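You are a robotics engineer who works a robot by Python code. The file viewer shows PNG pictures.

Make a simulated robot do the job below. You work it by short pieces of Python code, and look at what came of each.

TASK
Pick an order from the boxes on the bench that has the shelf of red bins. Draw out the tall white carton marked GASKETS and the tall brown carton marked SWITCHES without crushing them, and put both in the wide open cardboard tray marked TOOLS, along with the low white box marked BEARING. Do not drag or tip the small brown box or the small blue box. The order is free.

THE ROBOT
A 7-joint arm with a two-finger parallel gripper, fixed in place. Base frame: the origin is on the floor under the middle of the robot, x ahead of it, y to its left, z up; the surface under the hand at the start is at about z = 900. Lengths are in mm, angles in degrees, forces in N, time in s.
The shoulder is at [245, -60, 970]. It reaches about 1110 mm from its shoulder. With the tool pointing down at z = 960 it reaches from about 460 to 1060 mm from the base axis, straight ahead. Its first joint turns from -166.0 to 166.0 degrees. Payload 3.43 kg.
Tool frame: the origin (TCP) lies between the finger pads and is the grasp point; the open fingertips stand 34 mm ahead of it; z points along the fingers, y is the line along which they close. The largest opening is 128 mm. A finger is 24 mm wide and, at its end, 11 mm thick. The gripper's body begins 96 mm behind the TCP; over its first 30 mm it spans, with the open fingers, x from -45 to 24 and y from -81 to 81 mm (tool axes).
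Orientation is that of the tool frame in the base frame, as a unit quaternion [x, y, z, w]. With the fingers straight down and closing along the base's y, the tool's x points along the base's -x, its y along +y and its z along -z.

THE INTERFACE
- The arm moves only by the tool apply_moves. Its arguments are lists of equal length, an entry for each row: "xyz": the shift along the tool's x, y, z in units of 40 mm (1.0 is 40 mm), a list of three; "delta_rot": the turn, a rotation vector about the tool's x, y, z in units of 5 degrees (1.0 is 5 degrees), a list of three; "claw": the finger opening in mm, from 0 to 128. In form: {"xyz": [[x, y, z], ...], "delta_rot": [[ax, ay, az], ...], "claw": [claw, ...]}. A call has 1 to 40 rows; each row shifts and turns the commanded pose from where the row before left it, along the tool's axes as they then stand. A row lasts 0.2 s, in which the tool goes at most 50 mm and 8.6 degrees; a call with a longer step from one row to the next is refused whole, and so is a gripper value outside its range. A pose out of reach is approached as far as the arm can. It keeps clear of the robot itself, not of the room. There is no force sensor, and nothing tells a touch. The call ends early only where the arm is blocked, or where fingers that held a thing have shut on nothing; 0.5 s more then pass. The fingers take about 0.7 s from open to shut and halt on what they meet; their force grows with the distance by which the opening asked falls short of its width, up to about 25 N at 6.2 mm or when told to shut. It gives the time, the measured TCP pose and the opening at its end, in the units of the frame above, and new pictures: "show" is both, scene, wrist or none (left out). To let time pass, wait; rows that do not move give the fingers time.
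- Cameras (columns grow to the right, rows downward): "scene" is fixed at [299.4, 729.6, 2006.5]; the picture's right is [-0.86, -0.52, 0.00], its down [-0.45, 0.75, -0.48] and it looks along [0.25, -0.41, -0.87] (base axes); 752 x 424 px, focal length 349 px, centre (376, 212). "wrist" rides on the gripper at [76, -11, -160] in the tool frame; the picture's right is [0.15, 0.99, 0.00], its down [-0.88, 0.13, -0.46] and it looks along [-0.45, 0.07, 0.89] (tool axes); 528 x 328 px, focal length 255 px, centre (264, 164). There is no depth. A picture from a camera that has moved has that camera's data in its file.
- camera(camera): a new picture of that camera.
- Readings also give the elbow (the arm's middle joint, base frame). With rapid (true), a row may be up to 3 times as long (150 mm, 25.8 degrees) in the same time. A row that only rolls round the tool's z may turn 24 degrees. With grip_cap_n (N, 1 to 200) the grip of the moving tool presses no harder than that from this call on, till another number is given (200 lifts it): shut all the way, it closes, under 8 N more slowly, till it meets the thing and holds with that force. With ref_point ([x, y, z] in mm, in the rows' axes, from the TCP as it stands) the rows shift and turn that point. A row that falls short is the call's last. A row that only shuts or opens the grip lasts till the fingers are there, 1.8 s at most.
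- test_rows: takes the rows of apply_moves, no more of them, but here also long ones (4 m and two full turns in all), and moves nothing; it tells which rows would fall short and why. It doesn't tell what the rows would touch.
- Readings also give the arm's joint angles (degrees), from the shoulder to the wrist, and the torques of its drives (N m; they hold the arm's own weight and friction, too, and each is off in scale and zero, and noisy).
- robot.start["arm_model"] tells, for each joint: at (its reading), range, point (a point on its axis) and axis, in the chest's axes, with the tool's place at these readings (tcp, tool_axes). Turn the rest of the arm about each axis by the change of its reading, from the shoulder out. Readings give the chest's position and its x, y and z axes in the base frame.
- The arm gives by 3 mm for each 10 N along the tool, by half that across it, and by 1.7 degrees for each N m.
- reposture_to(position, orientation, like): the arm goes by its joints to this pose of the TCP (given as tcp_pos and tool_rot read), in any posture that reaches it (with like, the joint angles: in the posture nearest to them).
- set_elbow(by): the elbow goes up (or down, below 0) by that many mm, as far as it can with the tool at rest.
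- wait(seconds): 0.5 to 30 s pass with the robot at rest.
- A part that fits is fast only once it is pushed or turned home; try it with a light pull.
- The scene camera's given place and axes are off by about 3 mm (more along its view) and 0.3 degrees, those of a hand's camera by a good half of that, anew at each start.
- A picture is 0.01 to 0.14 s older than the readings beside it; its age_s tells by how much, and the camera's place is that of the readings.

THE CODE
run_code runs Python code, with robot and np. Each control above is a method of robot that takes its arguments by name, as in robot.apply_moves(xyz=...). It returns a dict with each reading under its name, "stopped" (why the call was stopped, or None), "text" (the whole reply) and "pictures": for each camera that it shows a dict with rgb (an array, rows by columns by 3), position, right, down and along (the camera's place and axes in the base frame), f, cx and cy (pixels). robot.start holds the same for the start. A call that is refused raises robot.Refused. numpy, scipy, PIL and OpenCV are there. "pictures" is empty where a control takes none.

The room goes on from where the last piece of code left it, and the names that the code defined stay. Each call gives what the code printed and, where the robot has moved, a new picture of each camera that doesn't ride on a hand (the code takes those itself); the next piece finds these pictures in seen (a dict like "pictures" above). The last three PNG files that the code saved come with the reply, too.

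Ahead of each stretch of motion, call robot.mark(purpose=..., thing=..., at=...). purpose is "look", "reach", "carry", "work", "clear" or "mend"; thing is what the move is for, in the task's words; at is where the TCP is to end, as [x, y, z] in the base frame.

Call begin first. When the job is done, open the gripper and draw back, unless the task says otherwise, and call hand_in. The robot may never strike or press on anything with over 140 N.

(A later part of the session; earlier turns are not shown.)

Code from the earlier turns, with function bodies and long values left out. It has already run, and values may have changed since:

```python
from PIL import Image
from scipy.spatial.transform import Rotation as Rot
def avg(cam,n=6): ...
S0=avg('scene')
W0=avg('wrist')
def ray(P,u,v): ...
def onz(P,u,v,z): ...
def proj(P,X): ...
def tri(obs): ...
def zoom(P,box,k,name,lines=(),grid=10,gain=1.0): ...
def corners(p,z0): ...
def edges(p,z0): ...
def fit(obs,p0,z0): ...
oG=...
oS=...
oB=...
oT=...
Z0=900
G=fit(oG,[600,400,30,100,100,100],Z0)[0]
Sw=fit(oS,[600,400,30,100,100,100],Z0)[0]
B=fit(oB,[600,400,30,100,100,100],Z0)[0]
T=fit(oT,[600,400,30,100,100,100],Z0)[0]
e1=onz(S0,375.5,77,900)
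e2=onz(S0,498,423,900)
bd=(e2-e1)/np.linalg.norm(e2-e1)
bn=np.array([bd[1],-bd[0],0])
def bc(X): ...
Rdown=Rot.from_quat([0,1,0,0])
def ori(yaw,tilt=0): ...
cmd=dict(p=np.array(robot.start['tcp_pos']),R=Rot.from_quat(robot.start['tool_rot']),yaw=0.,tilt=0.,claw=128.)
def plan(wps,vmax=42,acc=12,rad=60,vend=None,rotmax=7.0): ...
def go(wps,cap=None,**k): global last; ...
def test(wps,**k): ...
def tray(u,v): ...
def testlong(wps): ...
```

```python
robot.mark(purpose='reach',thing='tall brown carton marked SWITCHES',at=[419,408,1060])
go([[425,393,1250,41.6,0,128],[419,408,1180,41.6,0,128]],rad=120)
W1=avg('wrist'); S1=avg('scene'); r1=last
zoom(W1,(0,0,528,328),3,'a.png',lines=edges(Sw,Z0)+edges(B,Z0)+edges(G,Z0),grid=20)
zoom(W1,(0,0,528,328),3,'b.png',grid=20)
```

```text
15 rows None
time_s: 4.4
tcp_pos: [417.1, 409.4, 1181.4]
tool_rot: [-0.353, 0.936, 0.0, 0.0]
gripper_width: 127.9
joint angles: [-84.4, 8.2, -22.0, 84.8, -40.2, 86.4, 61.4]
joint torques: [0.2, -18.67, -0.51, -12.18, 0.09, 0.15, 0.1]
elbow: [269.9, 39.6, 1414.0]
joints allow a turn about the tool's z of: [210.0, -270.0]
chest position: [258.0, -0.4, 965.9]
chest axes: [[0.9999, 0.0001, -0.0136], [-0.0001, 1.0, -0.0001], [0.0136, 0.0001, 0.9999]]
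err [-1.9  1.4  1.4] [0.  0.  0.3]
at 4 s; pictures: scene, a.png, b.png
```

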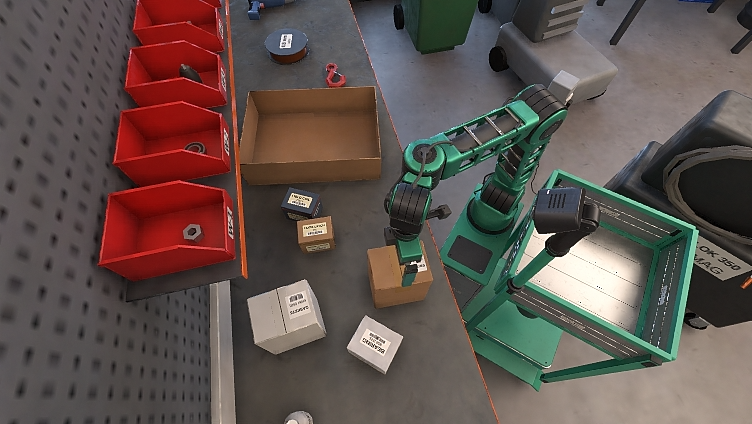

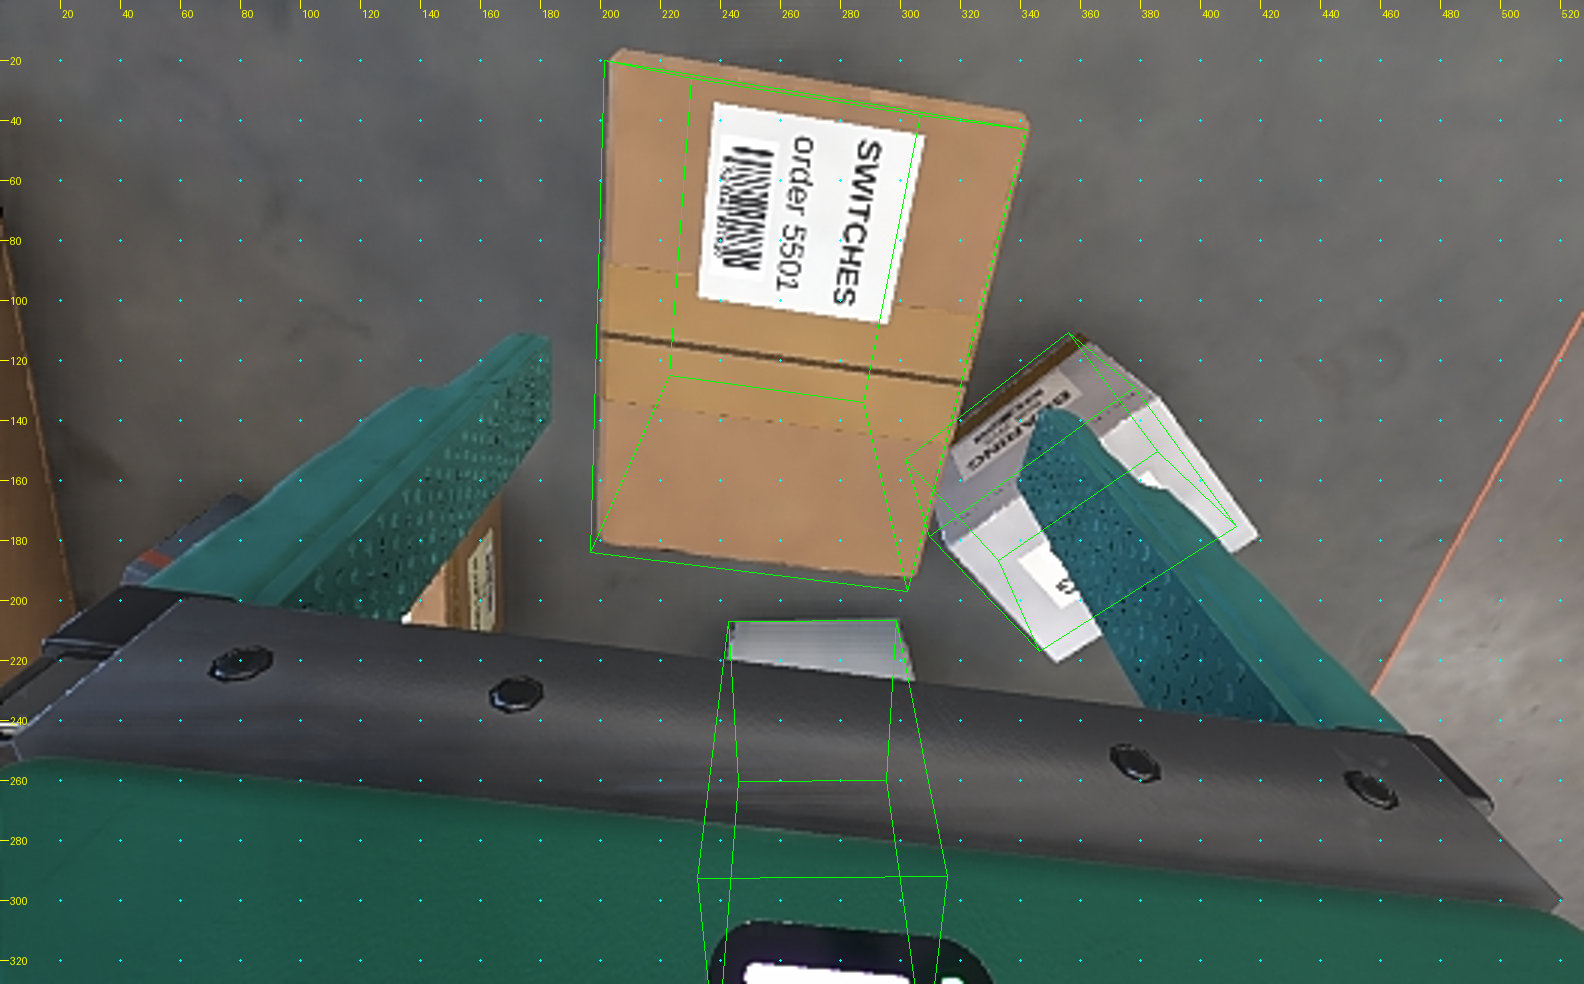

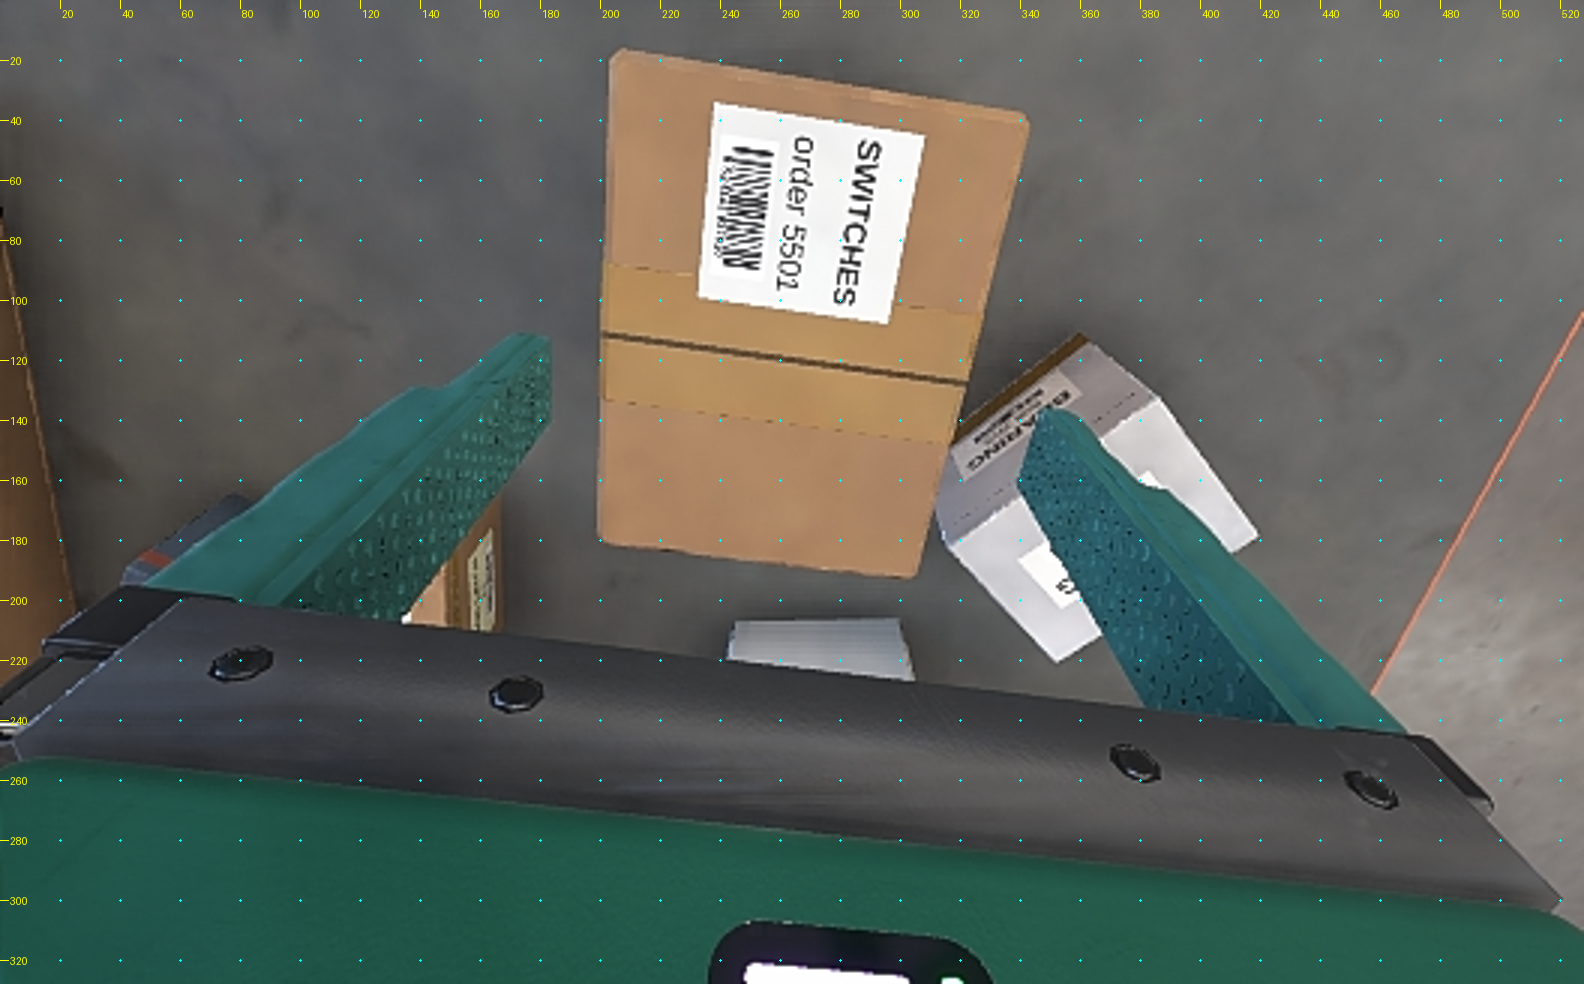

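```python
def toolf(r,X): return Rot.from_quat(r['tool_rot']).inv().apply(np.asarray(X)-r['tcp_pos'])
def fromtool(r,x): return Rot.from_quat(r['tool_rot']).apply(x)+r['tcp_pos']
for z in (1098,1102):
    print(z,[toolf(r1,onz(W1,*uv,z)) for uv in [(203.3,15.2),(344.3,37.8),(305.5,192.8),(199,180.3),(200.3,110.8),(322.5,128)]])
print([proj(W1,fromtool(r1,[x,y,34])) for x in (-12,12) for y in (-64,64)])
fl=[(fromtool(r1,[x,y,34]),fromtool(r1,[x,y,-60])) for x in (-12,12) for y in (-64,64)]+[(fromtool(r1,[-12,y,34]),fromtool(r1,[12,y,34])) for y in (-64,64)]
zoom(W1,(120,90,430,240),5,'a.png',lines=fl)
for n,(a,b) in {'B(-1,1,1)':((385.5,371.3),(419.3,178)),'B(-1,-1,1)':((403.5,336.6),(386.3,132.3)),'B(1,1,1)':((346.6,348),(352.3,220.7)),'B(1,-1,1)':((365.5,314.8),(314.5,180)),'G(-1,1,0)':((326.8,335.5),(299.5,206)),'S':((367,249.3),(199,180.3)),'S2':((433.5,280),(344.3,37.8))}.items(): print(n,tri([(S0,*a),(W1,*b)]))
print(tri([(W0,510.5,127.5),(W1,244.5,207)]))
```

```text
1098 [array([ 82.7, -62.2,  83.4]), array([83.7, 57.8, 83.4]), array([-75.9,  59.9,  83.4]), array([-77.2, -60.5,  83.4]), array([  1.7, -61.9,  83.4]), array([ 2.2, 59.6, 83.4])]
1102 [array([ 82.6, -61.4,  79.4]), array([83.6, 56.7, 79.4]), array([-73.4,  58.7,  79.4]), array([-74.6, -59.7,  79.4]), array([  3. , -61. ,  79.4]), array([ 3.4, 58.5, 79.4])]
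[array([183.7, 143. ]), array([335.1, 163.5]), array([183.9, 114.7]), array([343.2, 137.4])]
B(-1,1,1) (array([ 315.8,  649.5, 1009.7]), [array([1. , 0.4]), array([-1.6,  1.3])])
B(-1,-1,1) (array([ 318.4,  550.3, 1012.2]), [array([0.7, 0.2]), array([-1.,  1.])])
B(1,1,1) (array([ 434.8,  654.9, 1009.4]), [array([0.6, 0.5]), array([-1. ,  0.7])])
B(1,-1,1) (array([ 438.5,  553.5, 1004.3]), [array([0.6, 0.4]), array([-1.1,  0.7])])
G(-1,1,0) (array([521.1, 648.1, 900.1]), [array([0.4, 0.4]), array([-0.7,  0.4])])
S (array([ 518.2,  414.7, 1095.9]), [array([0.3, 0.6]), array([-1.7,  0.5])])
S2 (array([ 318.2,  397.7, 1100.4]), [array([0.6, 0.1]), array([-1.2,  1.9])])
(array([606. , 570.9, 908.6]), [array([-0.1, -0.2]), array([-0. ,  0.2])])
at 4 s; pictures: a.png
```

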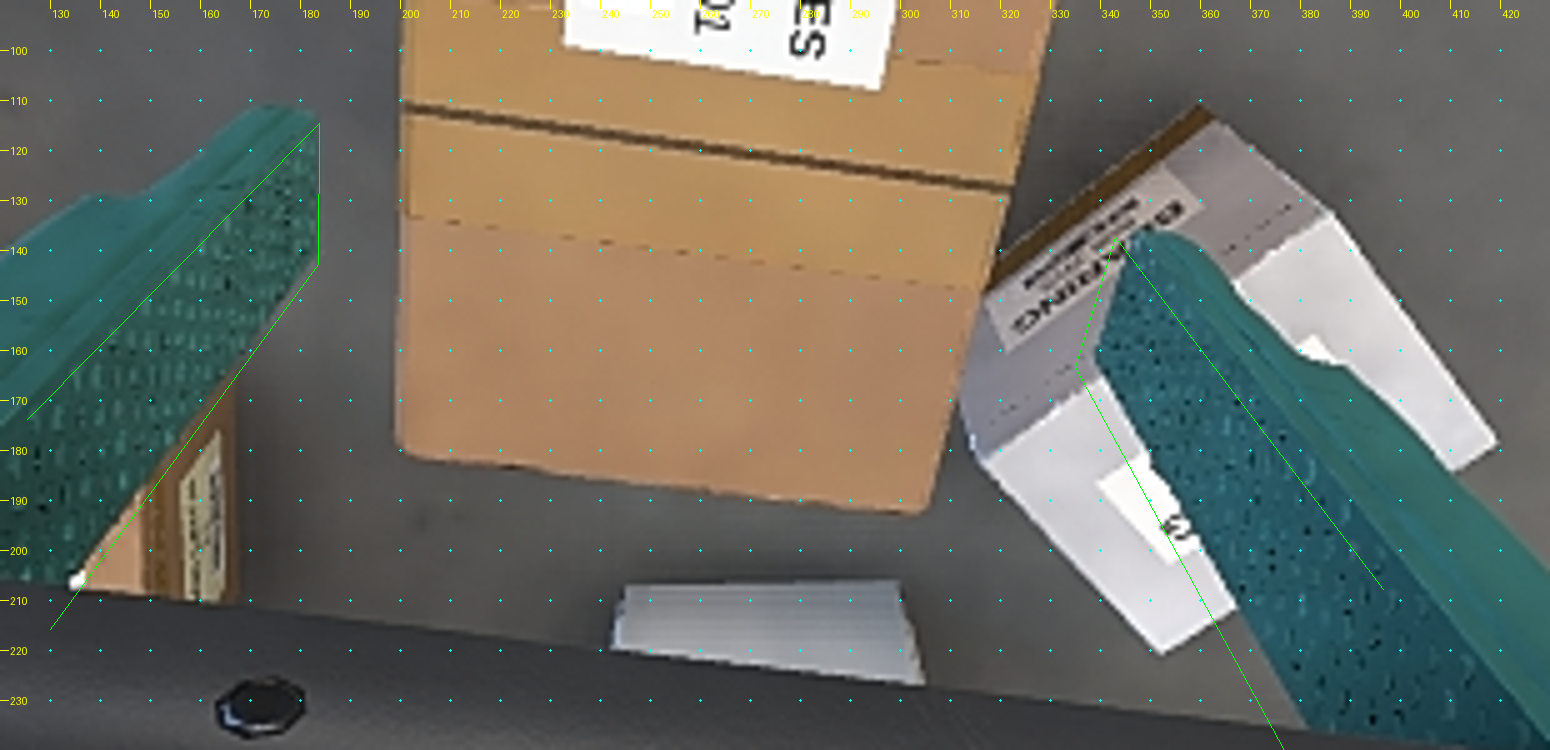

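```python
cS=fromtool(r1,[2.3,-2.8,80]); print(cS)
off=np.array(r1['tcp_pos'])-cmd['p']
go([[cS[0]-off[0]*0.5,cS[1]-off[1]*0.5,1144,42.1,0,128]])
W2=avg('wrist'); r2=last
print(toolf(r2,cS))
zoom(W2,(120,0,430,240),5,'a.png')
```

```text
[ 417.2  405.8 1101.4]
3 rows None
time_s: 5.5
tcp_pos: [417.1, 404.6, 1144.1]
tool_rot: [-0.357, 0.934, 0.0, -0.001]
gripper_width: 127.9
joint angles: [-104.1, 8.3, -43.4, 91.6, -33.4, 80.6, 52.3]
joint torques: [-0.22, -15.82, -0.99, -12.29, 0.07, 0.09, 0.02]
elbow: [247.7, 43.1, 1417.3]
joints allow a turn about the tool's z of: [200.0, -250.0]
chest position: [258.0, -0.4, 965.9]
chest axes: [[0.9999, 0.0001, -0.0137], [-0.0001, 1.0, 0.0], [0.0137, 0.0001, 0.9999]]
err [-1.1 -0.5  0.1] [-0.   0.1  0.3]
[-1.   0.8 42.7]
at 5 s; pictures: scene, a.png
```

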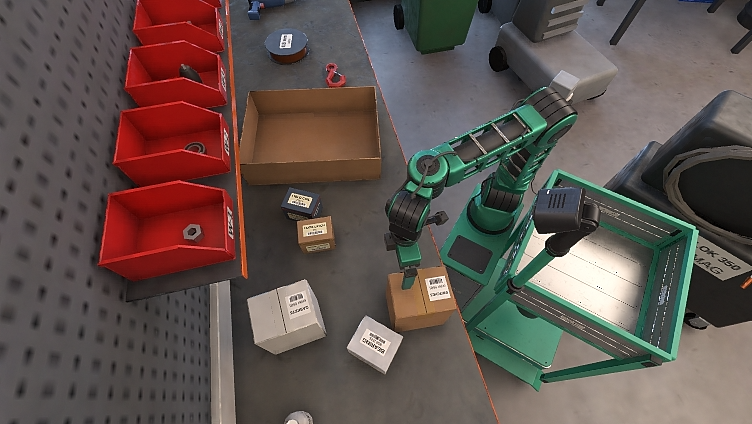

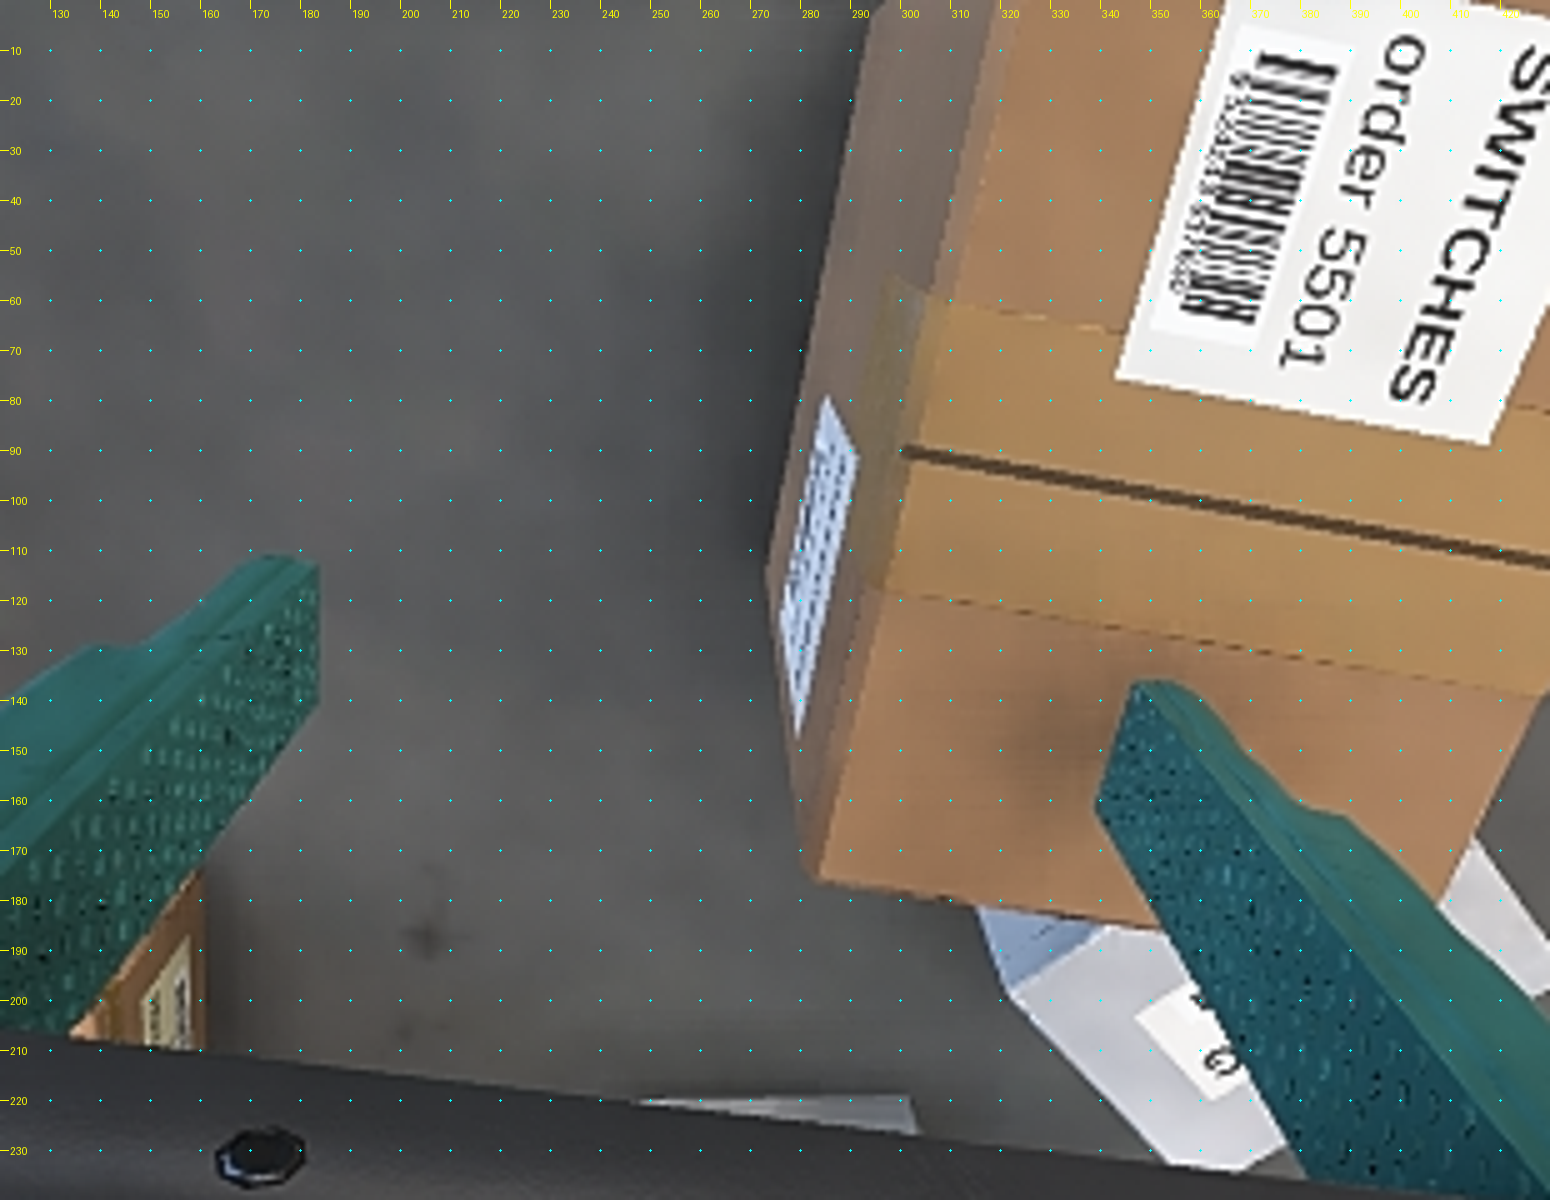

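```python
import time
time.sleep(1.0)
W2b=avg('wrist'); S2=avg('scene')
print(np.abs(W2b['rgb'].astype(int)-W2['rgb']).mean())
zoom(W2b,(0,0,528,328),3,'a.png',grid=20)
zoom(S2,(340,250,475,385),9,'b.png')
```

```text
3.409812684774575
at 5 s; pictures: a.png, b.png
```

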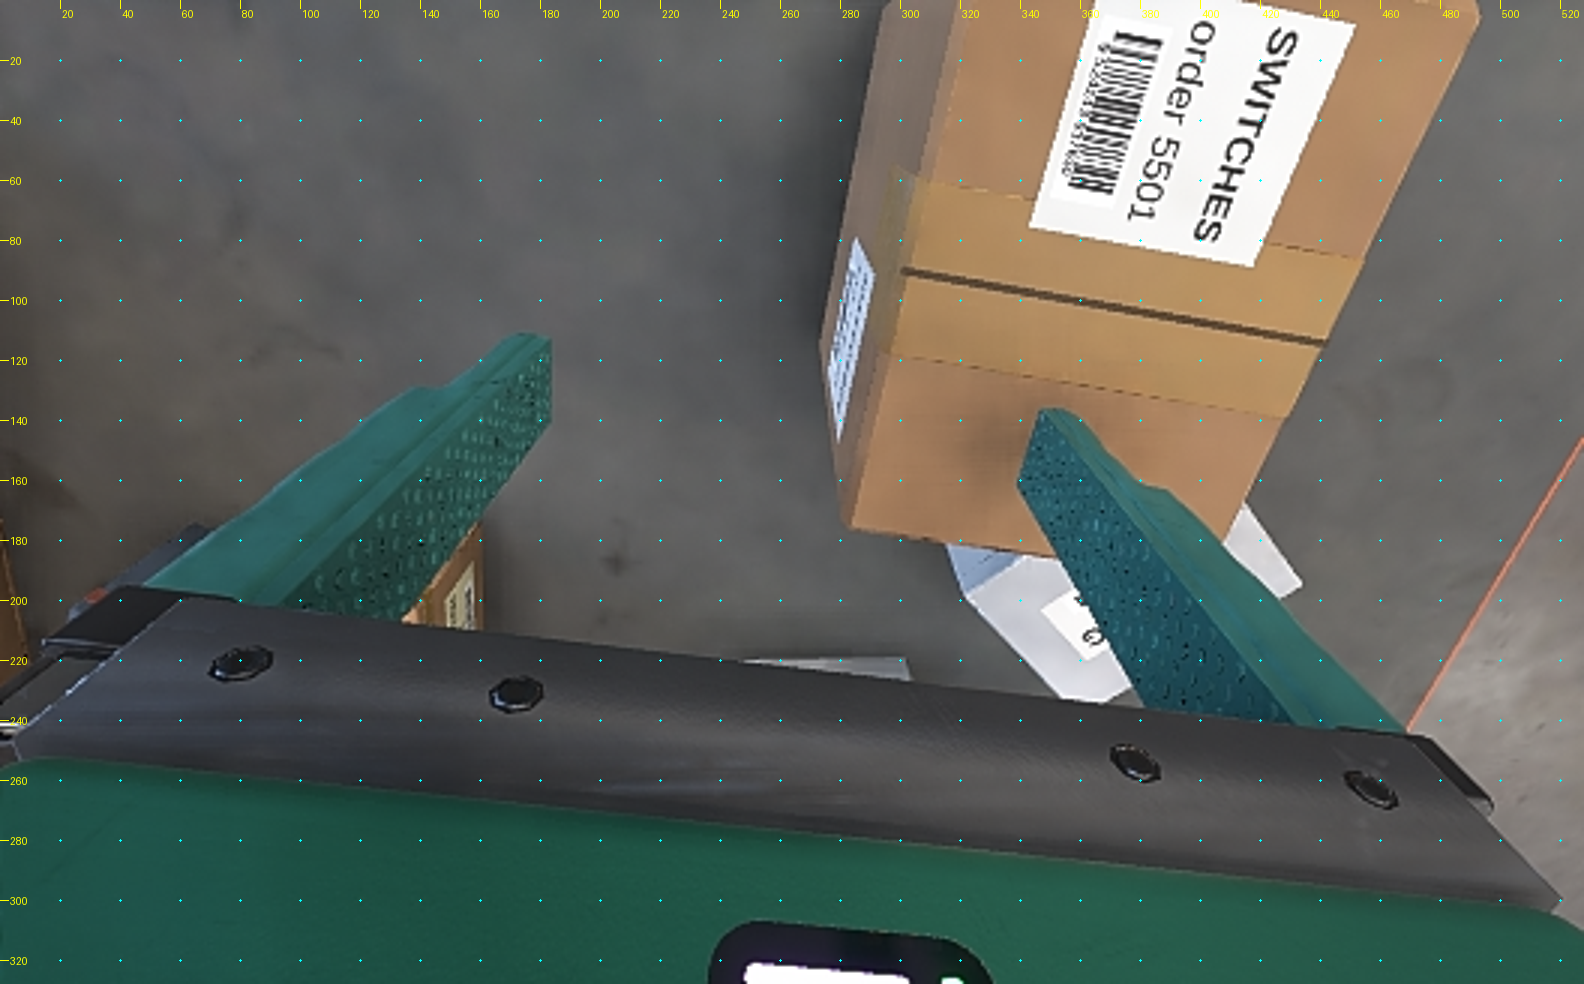

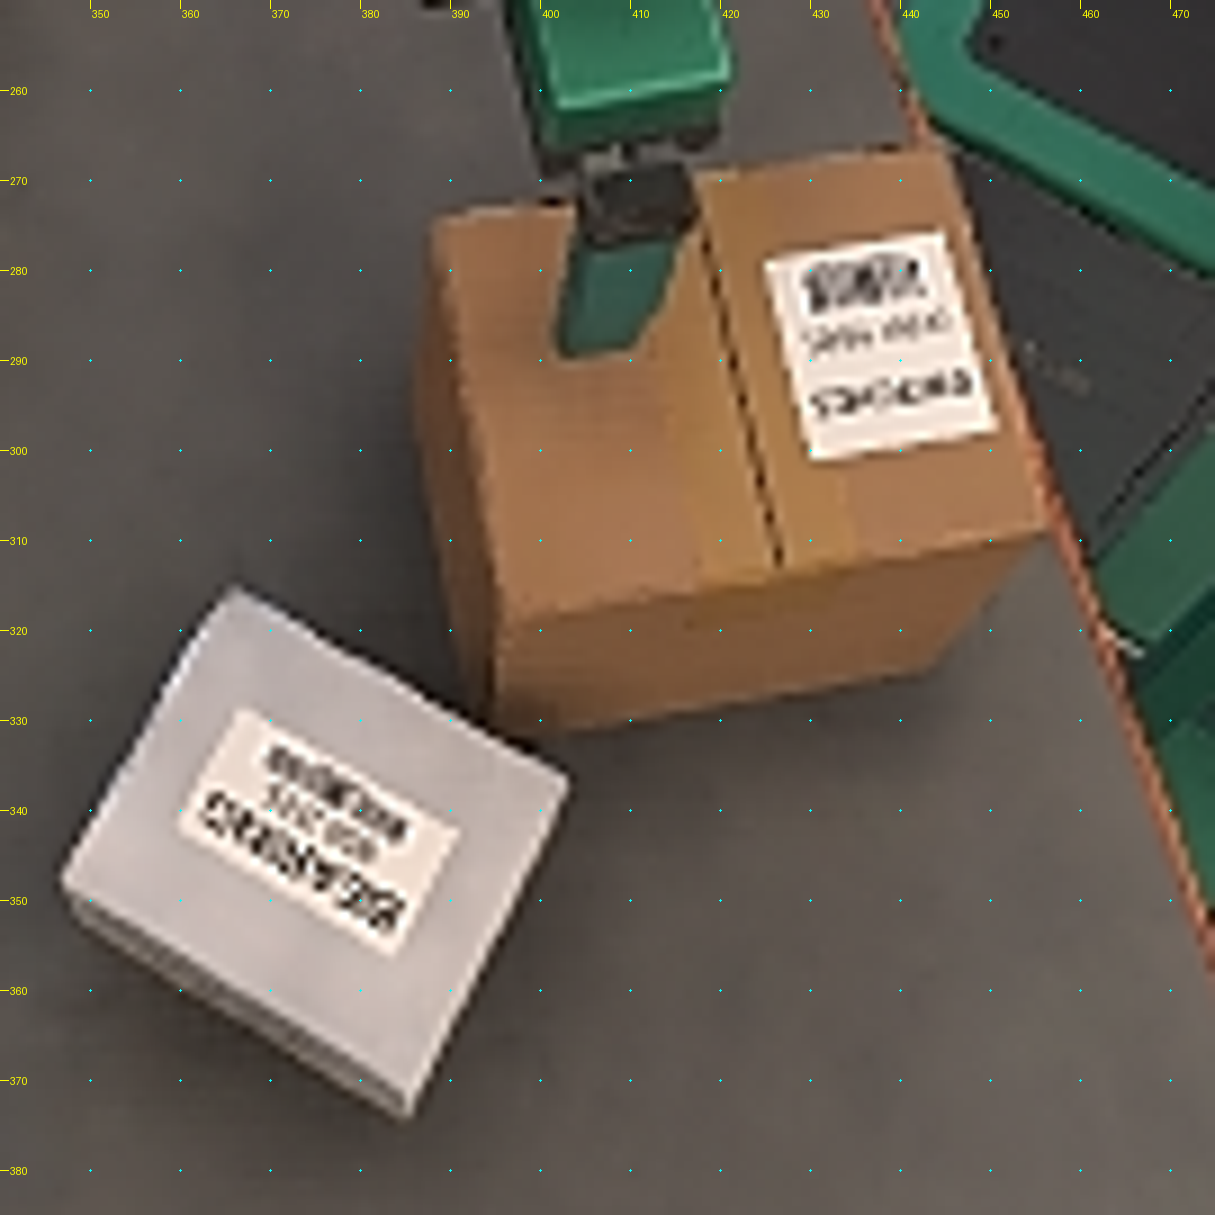

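```python
for z in (1098,1101):
    print(z,[toolf(r2,onz(W2b,*uv,z)) for uv in [(299.5,90),(442.5,114.5),(282.5,176),(492.8,6),(408,180),(318.5,0)]])
oS2=[(S2,(1,-1,1),(387.8,274)),(S2,(-1,-1,1),(445,266)),(S2,(-1,1,1),(457,308.5)),(S2,(1,1,1),(395.5,318.5)),(S2,(-1,1,0),(443.5,324.3))]
print(fit(oS2,Sw,Z0))
print(tri([(S2,387.8,274),(W2b,282.5,176)]),tri([(S2,424.8,279),(W2b,342.7,75.5)]),tri([(S2,430,301.3),(W2b,417.7,89)]))
```

```text
1098 [array([41.6, 22.8, 46.2]), array([ 39.5, 144.1,  46.3]), array([-37.3,  23.5,  46. ]), array([116.9, 143.4,  46.4]), array([-24.5, 140.9,  46.2]), array([102.6,  23.1,  46.3])]
1101 [array([42.1, 22.3, 43.2]), array([ 40. , 141.9,  43.3]), array([-35.7,  23. ,  43. ]), array([116.3, 141.1,  43.4]), array([-23. , 138.7,  43.2]), array([102.2,  22.6,  43.3])]
(array([333.7, 441.5,  40. , 159.8, 118. , 199.2]), np.float64(0.3440908430973195))
(array([ 431.2,  446.9, 1097.8]), [array([0.5, 0.5]), array([-1.8,  1.1])]) (array([ 339.8,  406.7, 1097.8]), [array([0.5, 0.1]), array([-1.1,  1.4])]) (array([ 300.3,  453.1, 1098.8]), [array([0.7, 0.1]), array([-1.6,  1.9])])
at 5 s; pictures: none, as the robot has not moved
```

```python
cS=fromtool(r2,[39.1,81.0,44]); print(cS)
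robot.mark(purpose='reach',thing='tall brown carton marked SWITCHES',at=[cS[0],cS[1],1062])
m=(cS+cmd['p'])/2
go([[m[0],m[1],1156,41.8,0,128],[cS[0]+0.8,cS[1],1143,41.4,0,128]])
W3=avg('wrist'); r3=last
print(toolf(r3,cS))
zoom(W3,(120,0,430,240),5,'a.png')
```

```text
[ 333.9  438.8 1100.2]
6 rows None
time_s: 7.1
tcp_pos: [333.8, 440.3, 1144.1]
tool_rot: [-0.353, 0.936, -0.001, -0.001]
gripper_width: 127.9
joint angles: [-105.1, 9.5, -32.7, 89.6, -30.2, 81.3, 61.3]
joint torques: [-0.34, -18.36, -0.94, -11.73, 0.09, -0.03, -0.01]
elbow: [238.9, 51.8, 1415.1]
joints allow a turn about the tool's z of: [190.0, -260.0]
chest position: [258.0, -0.4, 965.9]
chest axes: [[0.9999, 0.0001, -0.0137], [-0.0001, 1.0, 0.0], [0.0137, 0.0, 0.9999]]
err [-0.9  1.5  1.1] [0.1 0.1 0.1]
[ 0.8 -1.1 43.9]
at 7 s; pictures: scene, a.png
```

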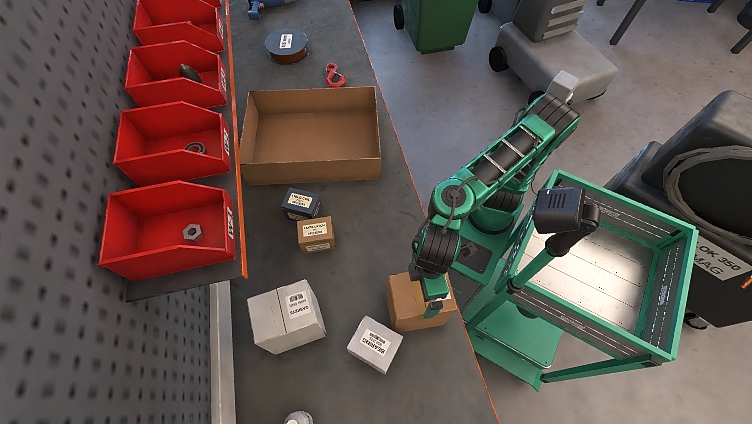

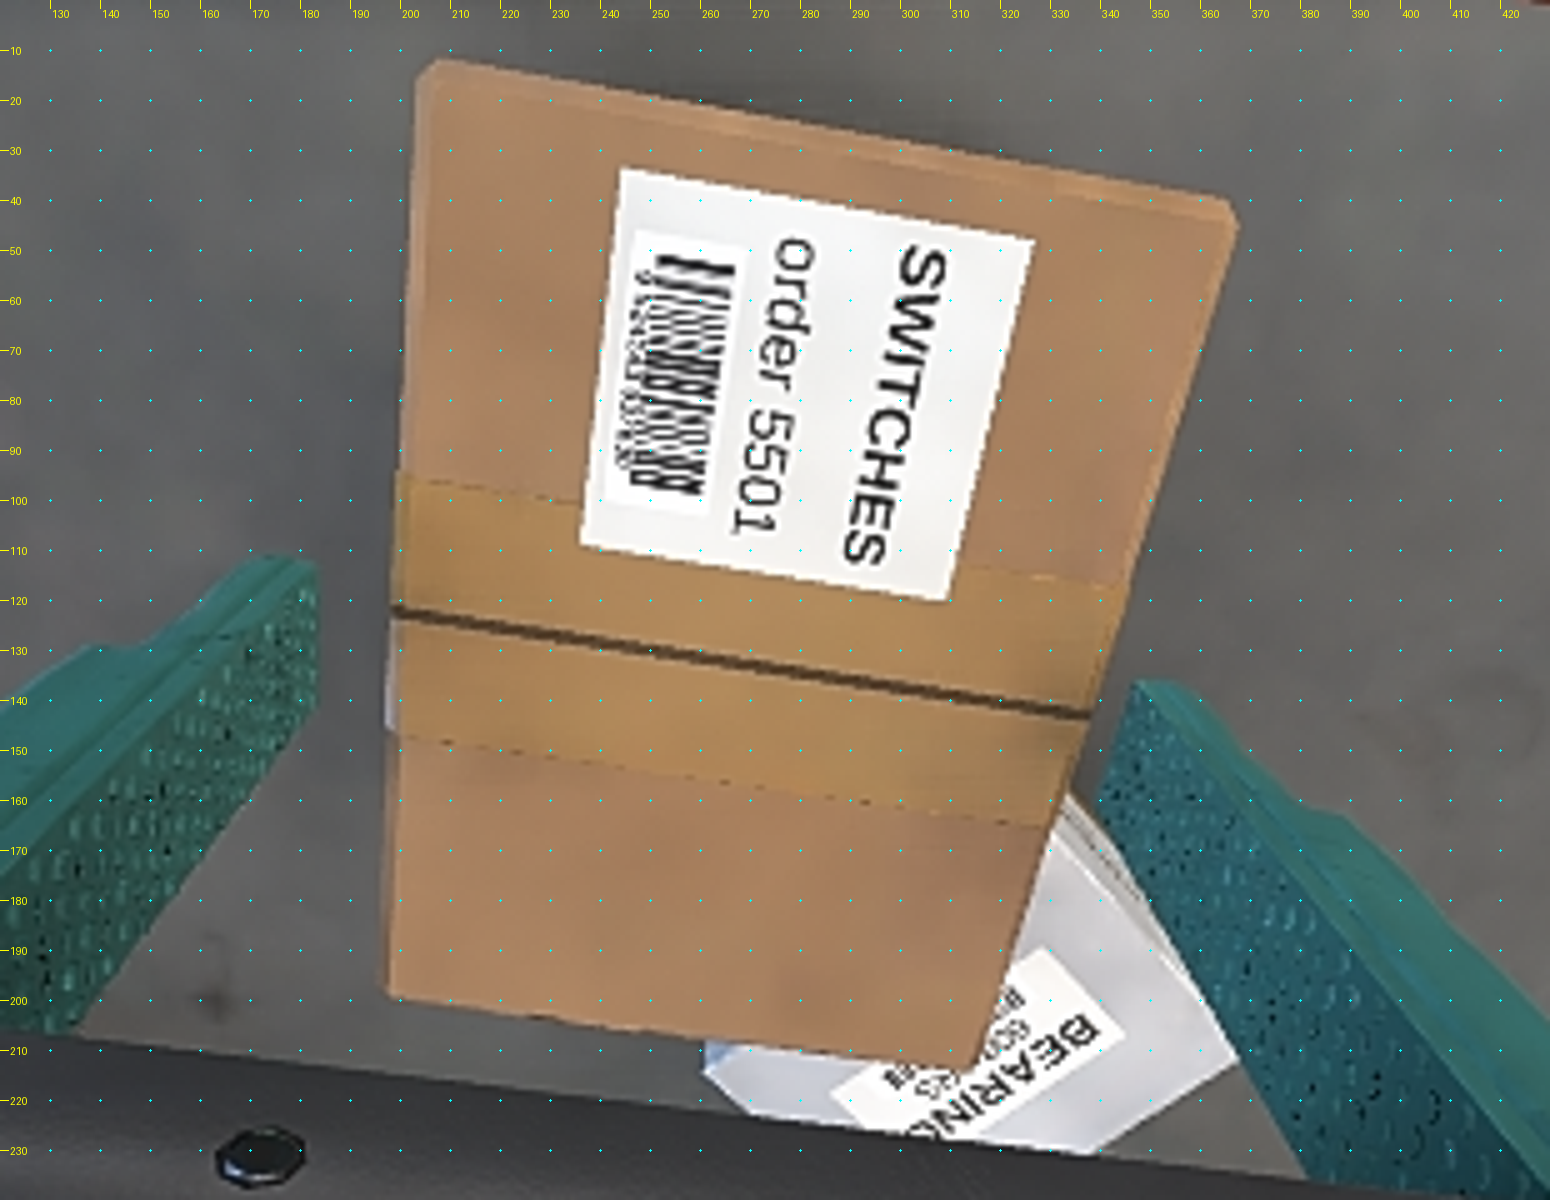

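```python
for z in (1096,1100):
    print(z,[toolf(r3,onz(W3,*uv,z)) for uv in [(198,122),(338,143.3),(203,15),(367.8,45),(197,198.5),(315,213.5)]])
print('tips',[toolf(r3,onz(W3,*uv,r3['tcp_pos'][2]-34)) for uv in [(183.7,113),(183.7,141),(346.5,136.5),(338.8,161)]])
print('label',toolf(r3,onz(W3,197,140,1070)),toolf(r3,onz(W3,197,140,1050)))
```

```text
1096 [array([  3.4, -55.5,  48.2]), array([ 1.9, 66.2, 48. ]), array([ 82.3, -54.3,  48.4]), array([80.7, 66.5, 48.2]), array([-74.6, -54.2,  48. ]), array([-75.5,  64.2,  47.8])]
1100 [array([  4.9, -54.6,  44.2]), array([ 3.3, 64.7, 44. ]), array([ 82.2, -53.5,  44.4]), array([80.6, 65. , 44.2]), array([-71.6, -53.3,  44. ]), array([-72.5,  62.7,  43.8])]
tips [array([ 14. , -63.5,  34.1]), array([ -9.3, -63.4,  34.1]), array([13.7, 66.2, 34. ]), array([-8.5, 66.1, 33.9])]
label [-24.2 -61.6  74.1] [-32.9 -66.1  94.1]
at 7 s; pictures: none, as the robot has not moved
```

```python
W3b=avg('wrist');S3=avg('scene')
zoom(W3b,(160,90,360,240),7,'a.png')
zoom(S3,(340,250,475,385),9,'b.png')
X=np.array([438.5,553.5,1004.3])
for P,uv in ((W1,(314.5,180)),(W2b,(321.5,198.5)),(W3b,(260.5,214.5))): print(proj(P,X)-uv, onz(P,*uv,1004))
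print(onz(W2b,205,187,900),onz(W3b,163,200,900),onz(W0,466,123,900))
print(W3['position'],W3b['position'])
```

```text
[-1.1  0.7] [ 436.5  553.7 1004. ]
[-2.4 -1.2] [ 437.1  557.5 1004. ]
[-1.6 -1.5] [ 438.7  557.3 1004. ]
[613.3 470.4 900. ] [612.4 471.6 900. ] [613.  474.9 900. ]
[ 282.9  382.6 1303.4] [ 282.9  382.6 1303.4]
at 7 s; pictures: a.png, b.png
```

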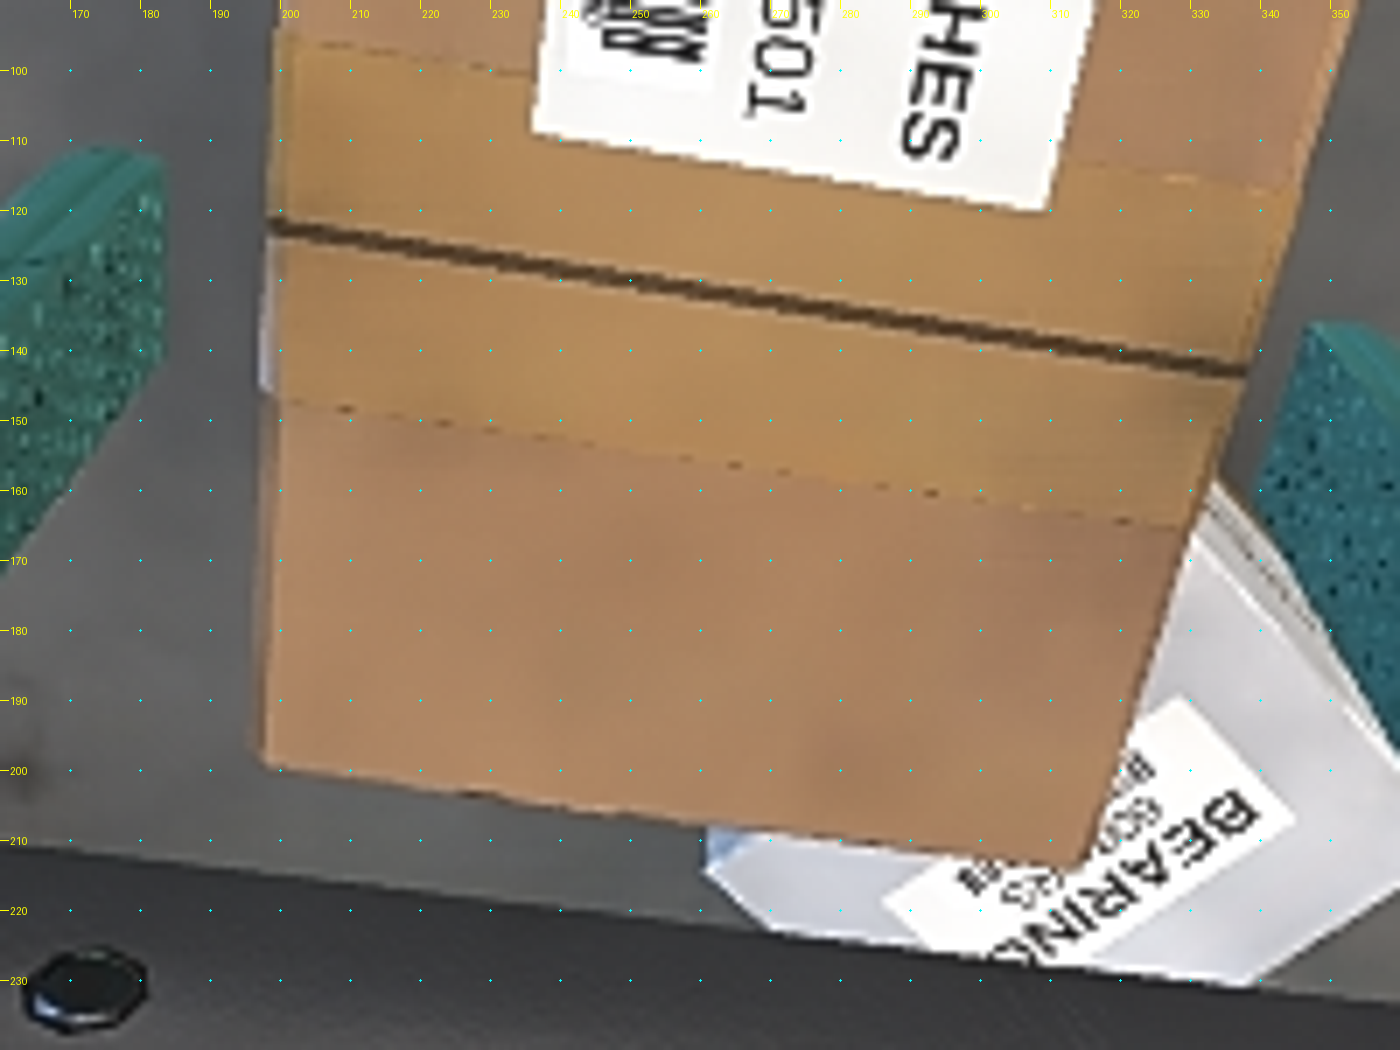

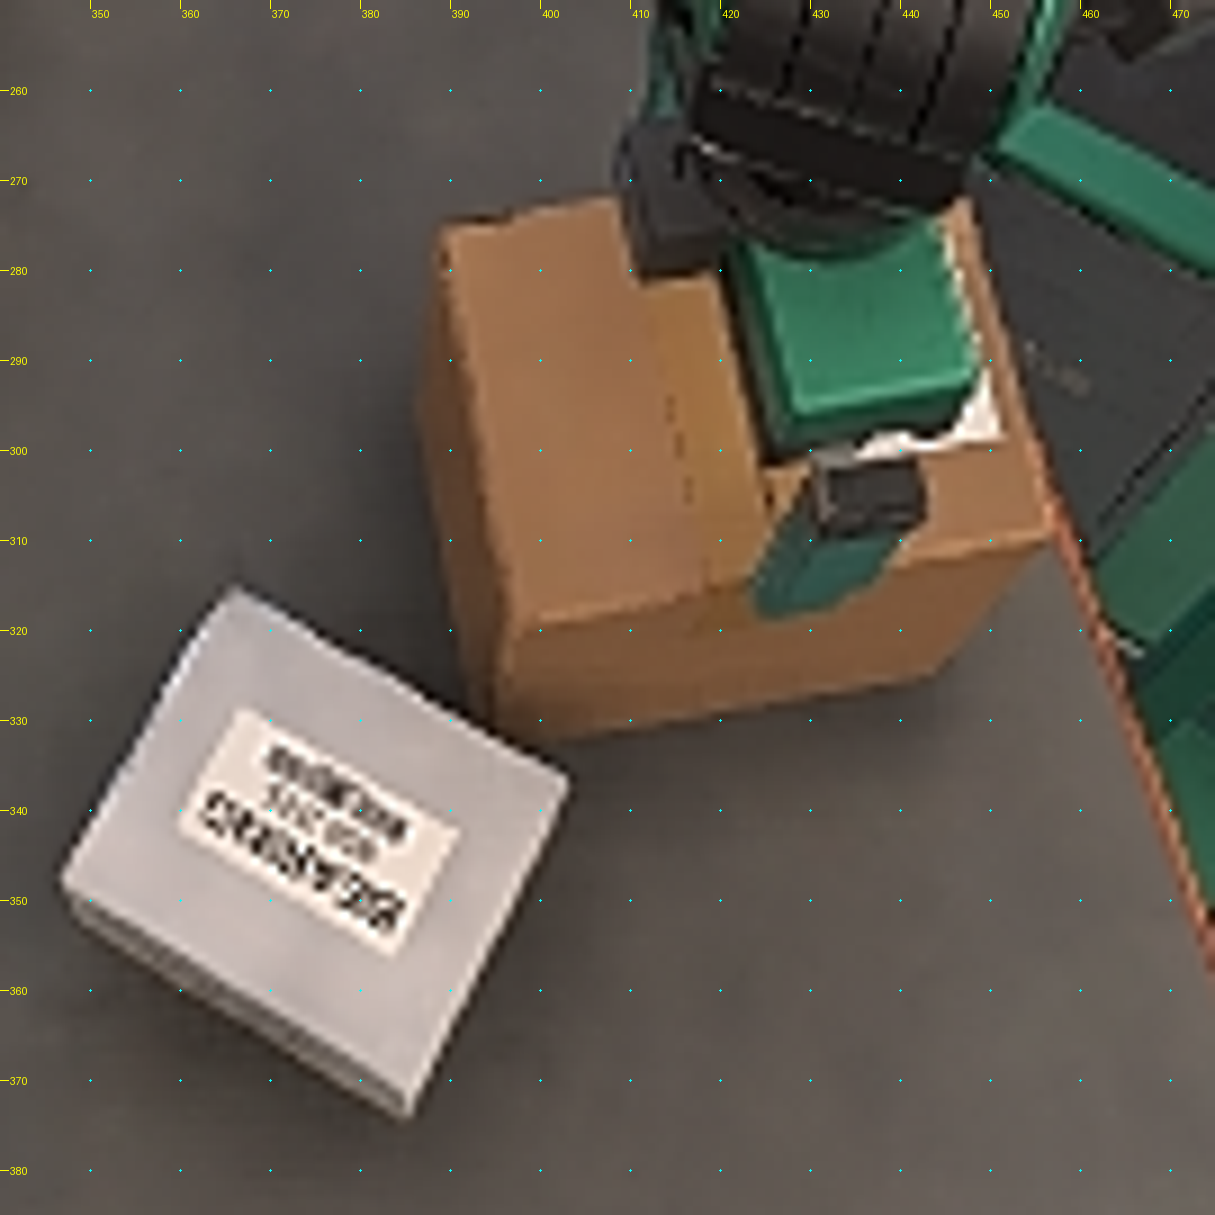

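```python
c=fromtool(r3,[1.5,3.0,0]); print(c)
go([[c[0],c[1],1139,41.2,0,128],[c[0],c[1],1060,41.2,0,128]],rad=2,acc=7,vmax=25)
W4=avg('wrist',3); r4=last
zoom(W4,(0,0,528,328),3,'a.png',grid=20)
```

```text
[ 330.7  441.6 1144.1]
7 rows None
time_s: 9.5
tcp_pos: [329.7, 442.2, 1060.6]
tool_rot: [-0.353, 0.936, 0.0, 0.001]
gripper_width: 127.9
joint angles: [-114.1, 11.3, -40.3, 100.4, -18.7, 69.6, 50.7]
joint torques: [0.47, -17.13, -1.22, -11.76, -0.05, 0.1, 0.09]
elbow: [221.4, 58.1, 1407.9]
joints allow a turn about the tool's z of: [130.0, -110.0]
chest position: [258.0, -0.4, 965.9]
chest axes: [[0.9999, 0.0001, -0.0136], [-0.0001, 1.0, -0.0001], [0.0136, 0.0001, 0.9999]]
err [-1.   0.6  0.6] [ 0.  -0.1 -0.1]
at 10 s; pictures: scene, a.png
```

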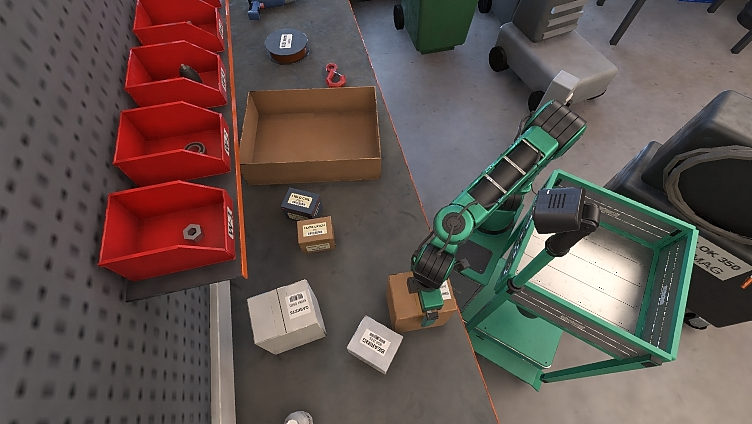

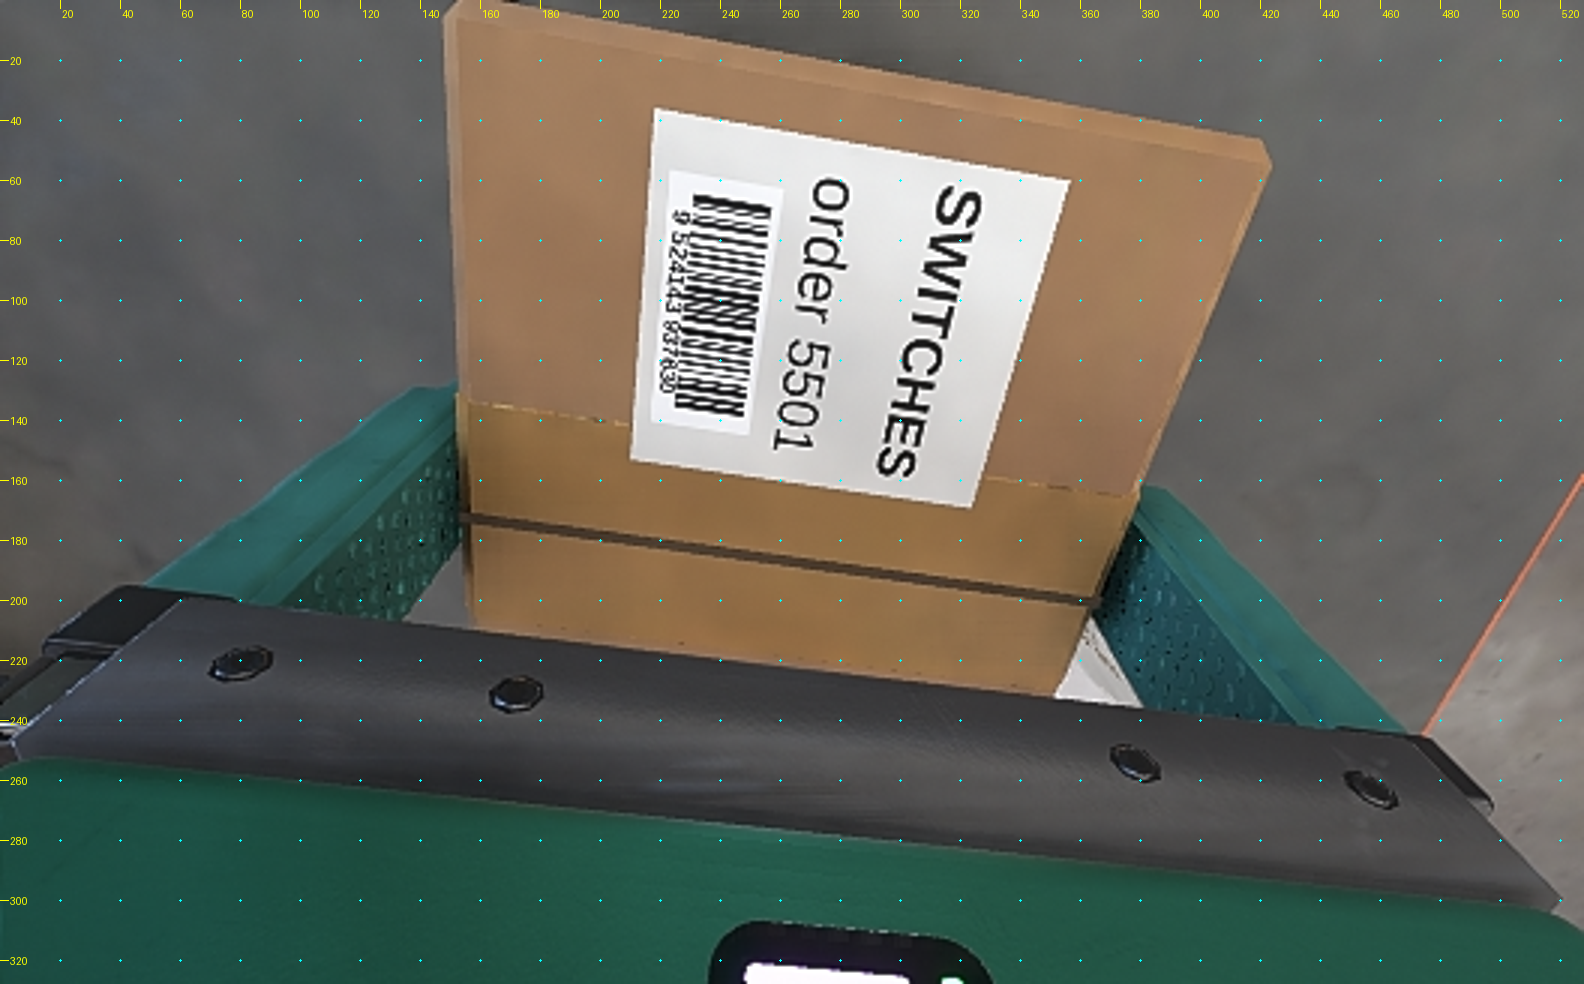

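```python
def grip(w,cap=None):
    global last
    last=robot.apply_moves(xyz=[[0,0,0]],delta_rot=[[0,0,0]],claw=[w],**({'grip_cap_n':cap} if cap else {})); cmd['claw']=w; print(last['text'])
grip(0,7)
W5=avg('wrist',3); r5=last
if 108<last['gripper_width']<124:
    pS=tray(-130,-85)
    robot.mark(purpose='carry',thing='tall brown carton marked SWITCHES',at=[pS[0],pS[1],1065])
    go([[c[0]+3,c[1]-5,1100,41.2,0,0]],acc=8)
    W6=avg('wrist',3); r6=last
    Image.fromarray(np.vstack([W5['rgb'],W6['rgb']])).resize((1056,1312),Image.LANCZOS).save('a.png')
```

```text
time_s: 10.7
tcp_pos: [329.9, 442.0, 1060.9]
tool_rot: [-0.352, 0.936, 0.0, -0.002]
gripper_width: 119.3
joint angles: [-113.6, 11.4, -40.0, 100.3, -19.2, 69.8, 51.1]
joint torques: [0.06, -17.08, -0.77, -11.61, -0.18, -0.26, 0.07]
elbow: [221.3, 58.9, 1411.9]
joints allow a turn about the tool's z of: [130.0, -110.0]
chest position: [258.0, -0.5, 965.9]
chest axes: [[0.9999, 0.0001, -0.0136], [-0.0001, 1.0, 0.0], [0.0136, 0.0, 0.9999]]
5 rows None
time_s: 12.2
tcp_pos: [333.0, 436.6, 1101.2]
tool_rot: [-0.353, 0.936, 0.001, -0.002]
gripper_width: 119.3
joint angles: [-111.8, 9.4, -38.2, 96.4, -20.7, 75.1, 52.7]
joint torques: [-0.05, -19.03, -1.12, -14.2, -0.02, -0.03, -0.04]
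elbow: [229.7, 49.4, 1415.4]
joints allow a turn about the tool's z of: [130.0, -140.0]
chest position: [258.1, -0.4, 965.8]
chest axes: [[0.9999, 0.0001, -0.0137], [-0.0001, 1.0, -0.0001], [0.0137, 0.0001, 0.9999]]
err [-0.7  0.   1.2] [-0.2  0.2 -0.1]
at 12 s; pictures: scene, a.png
```

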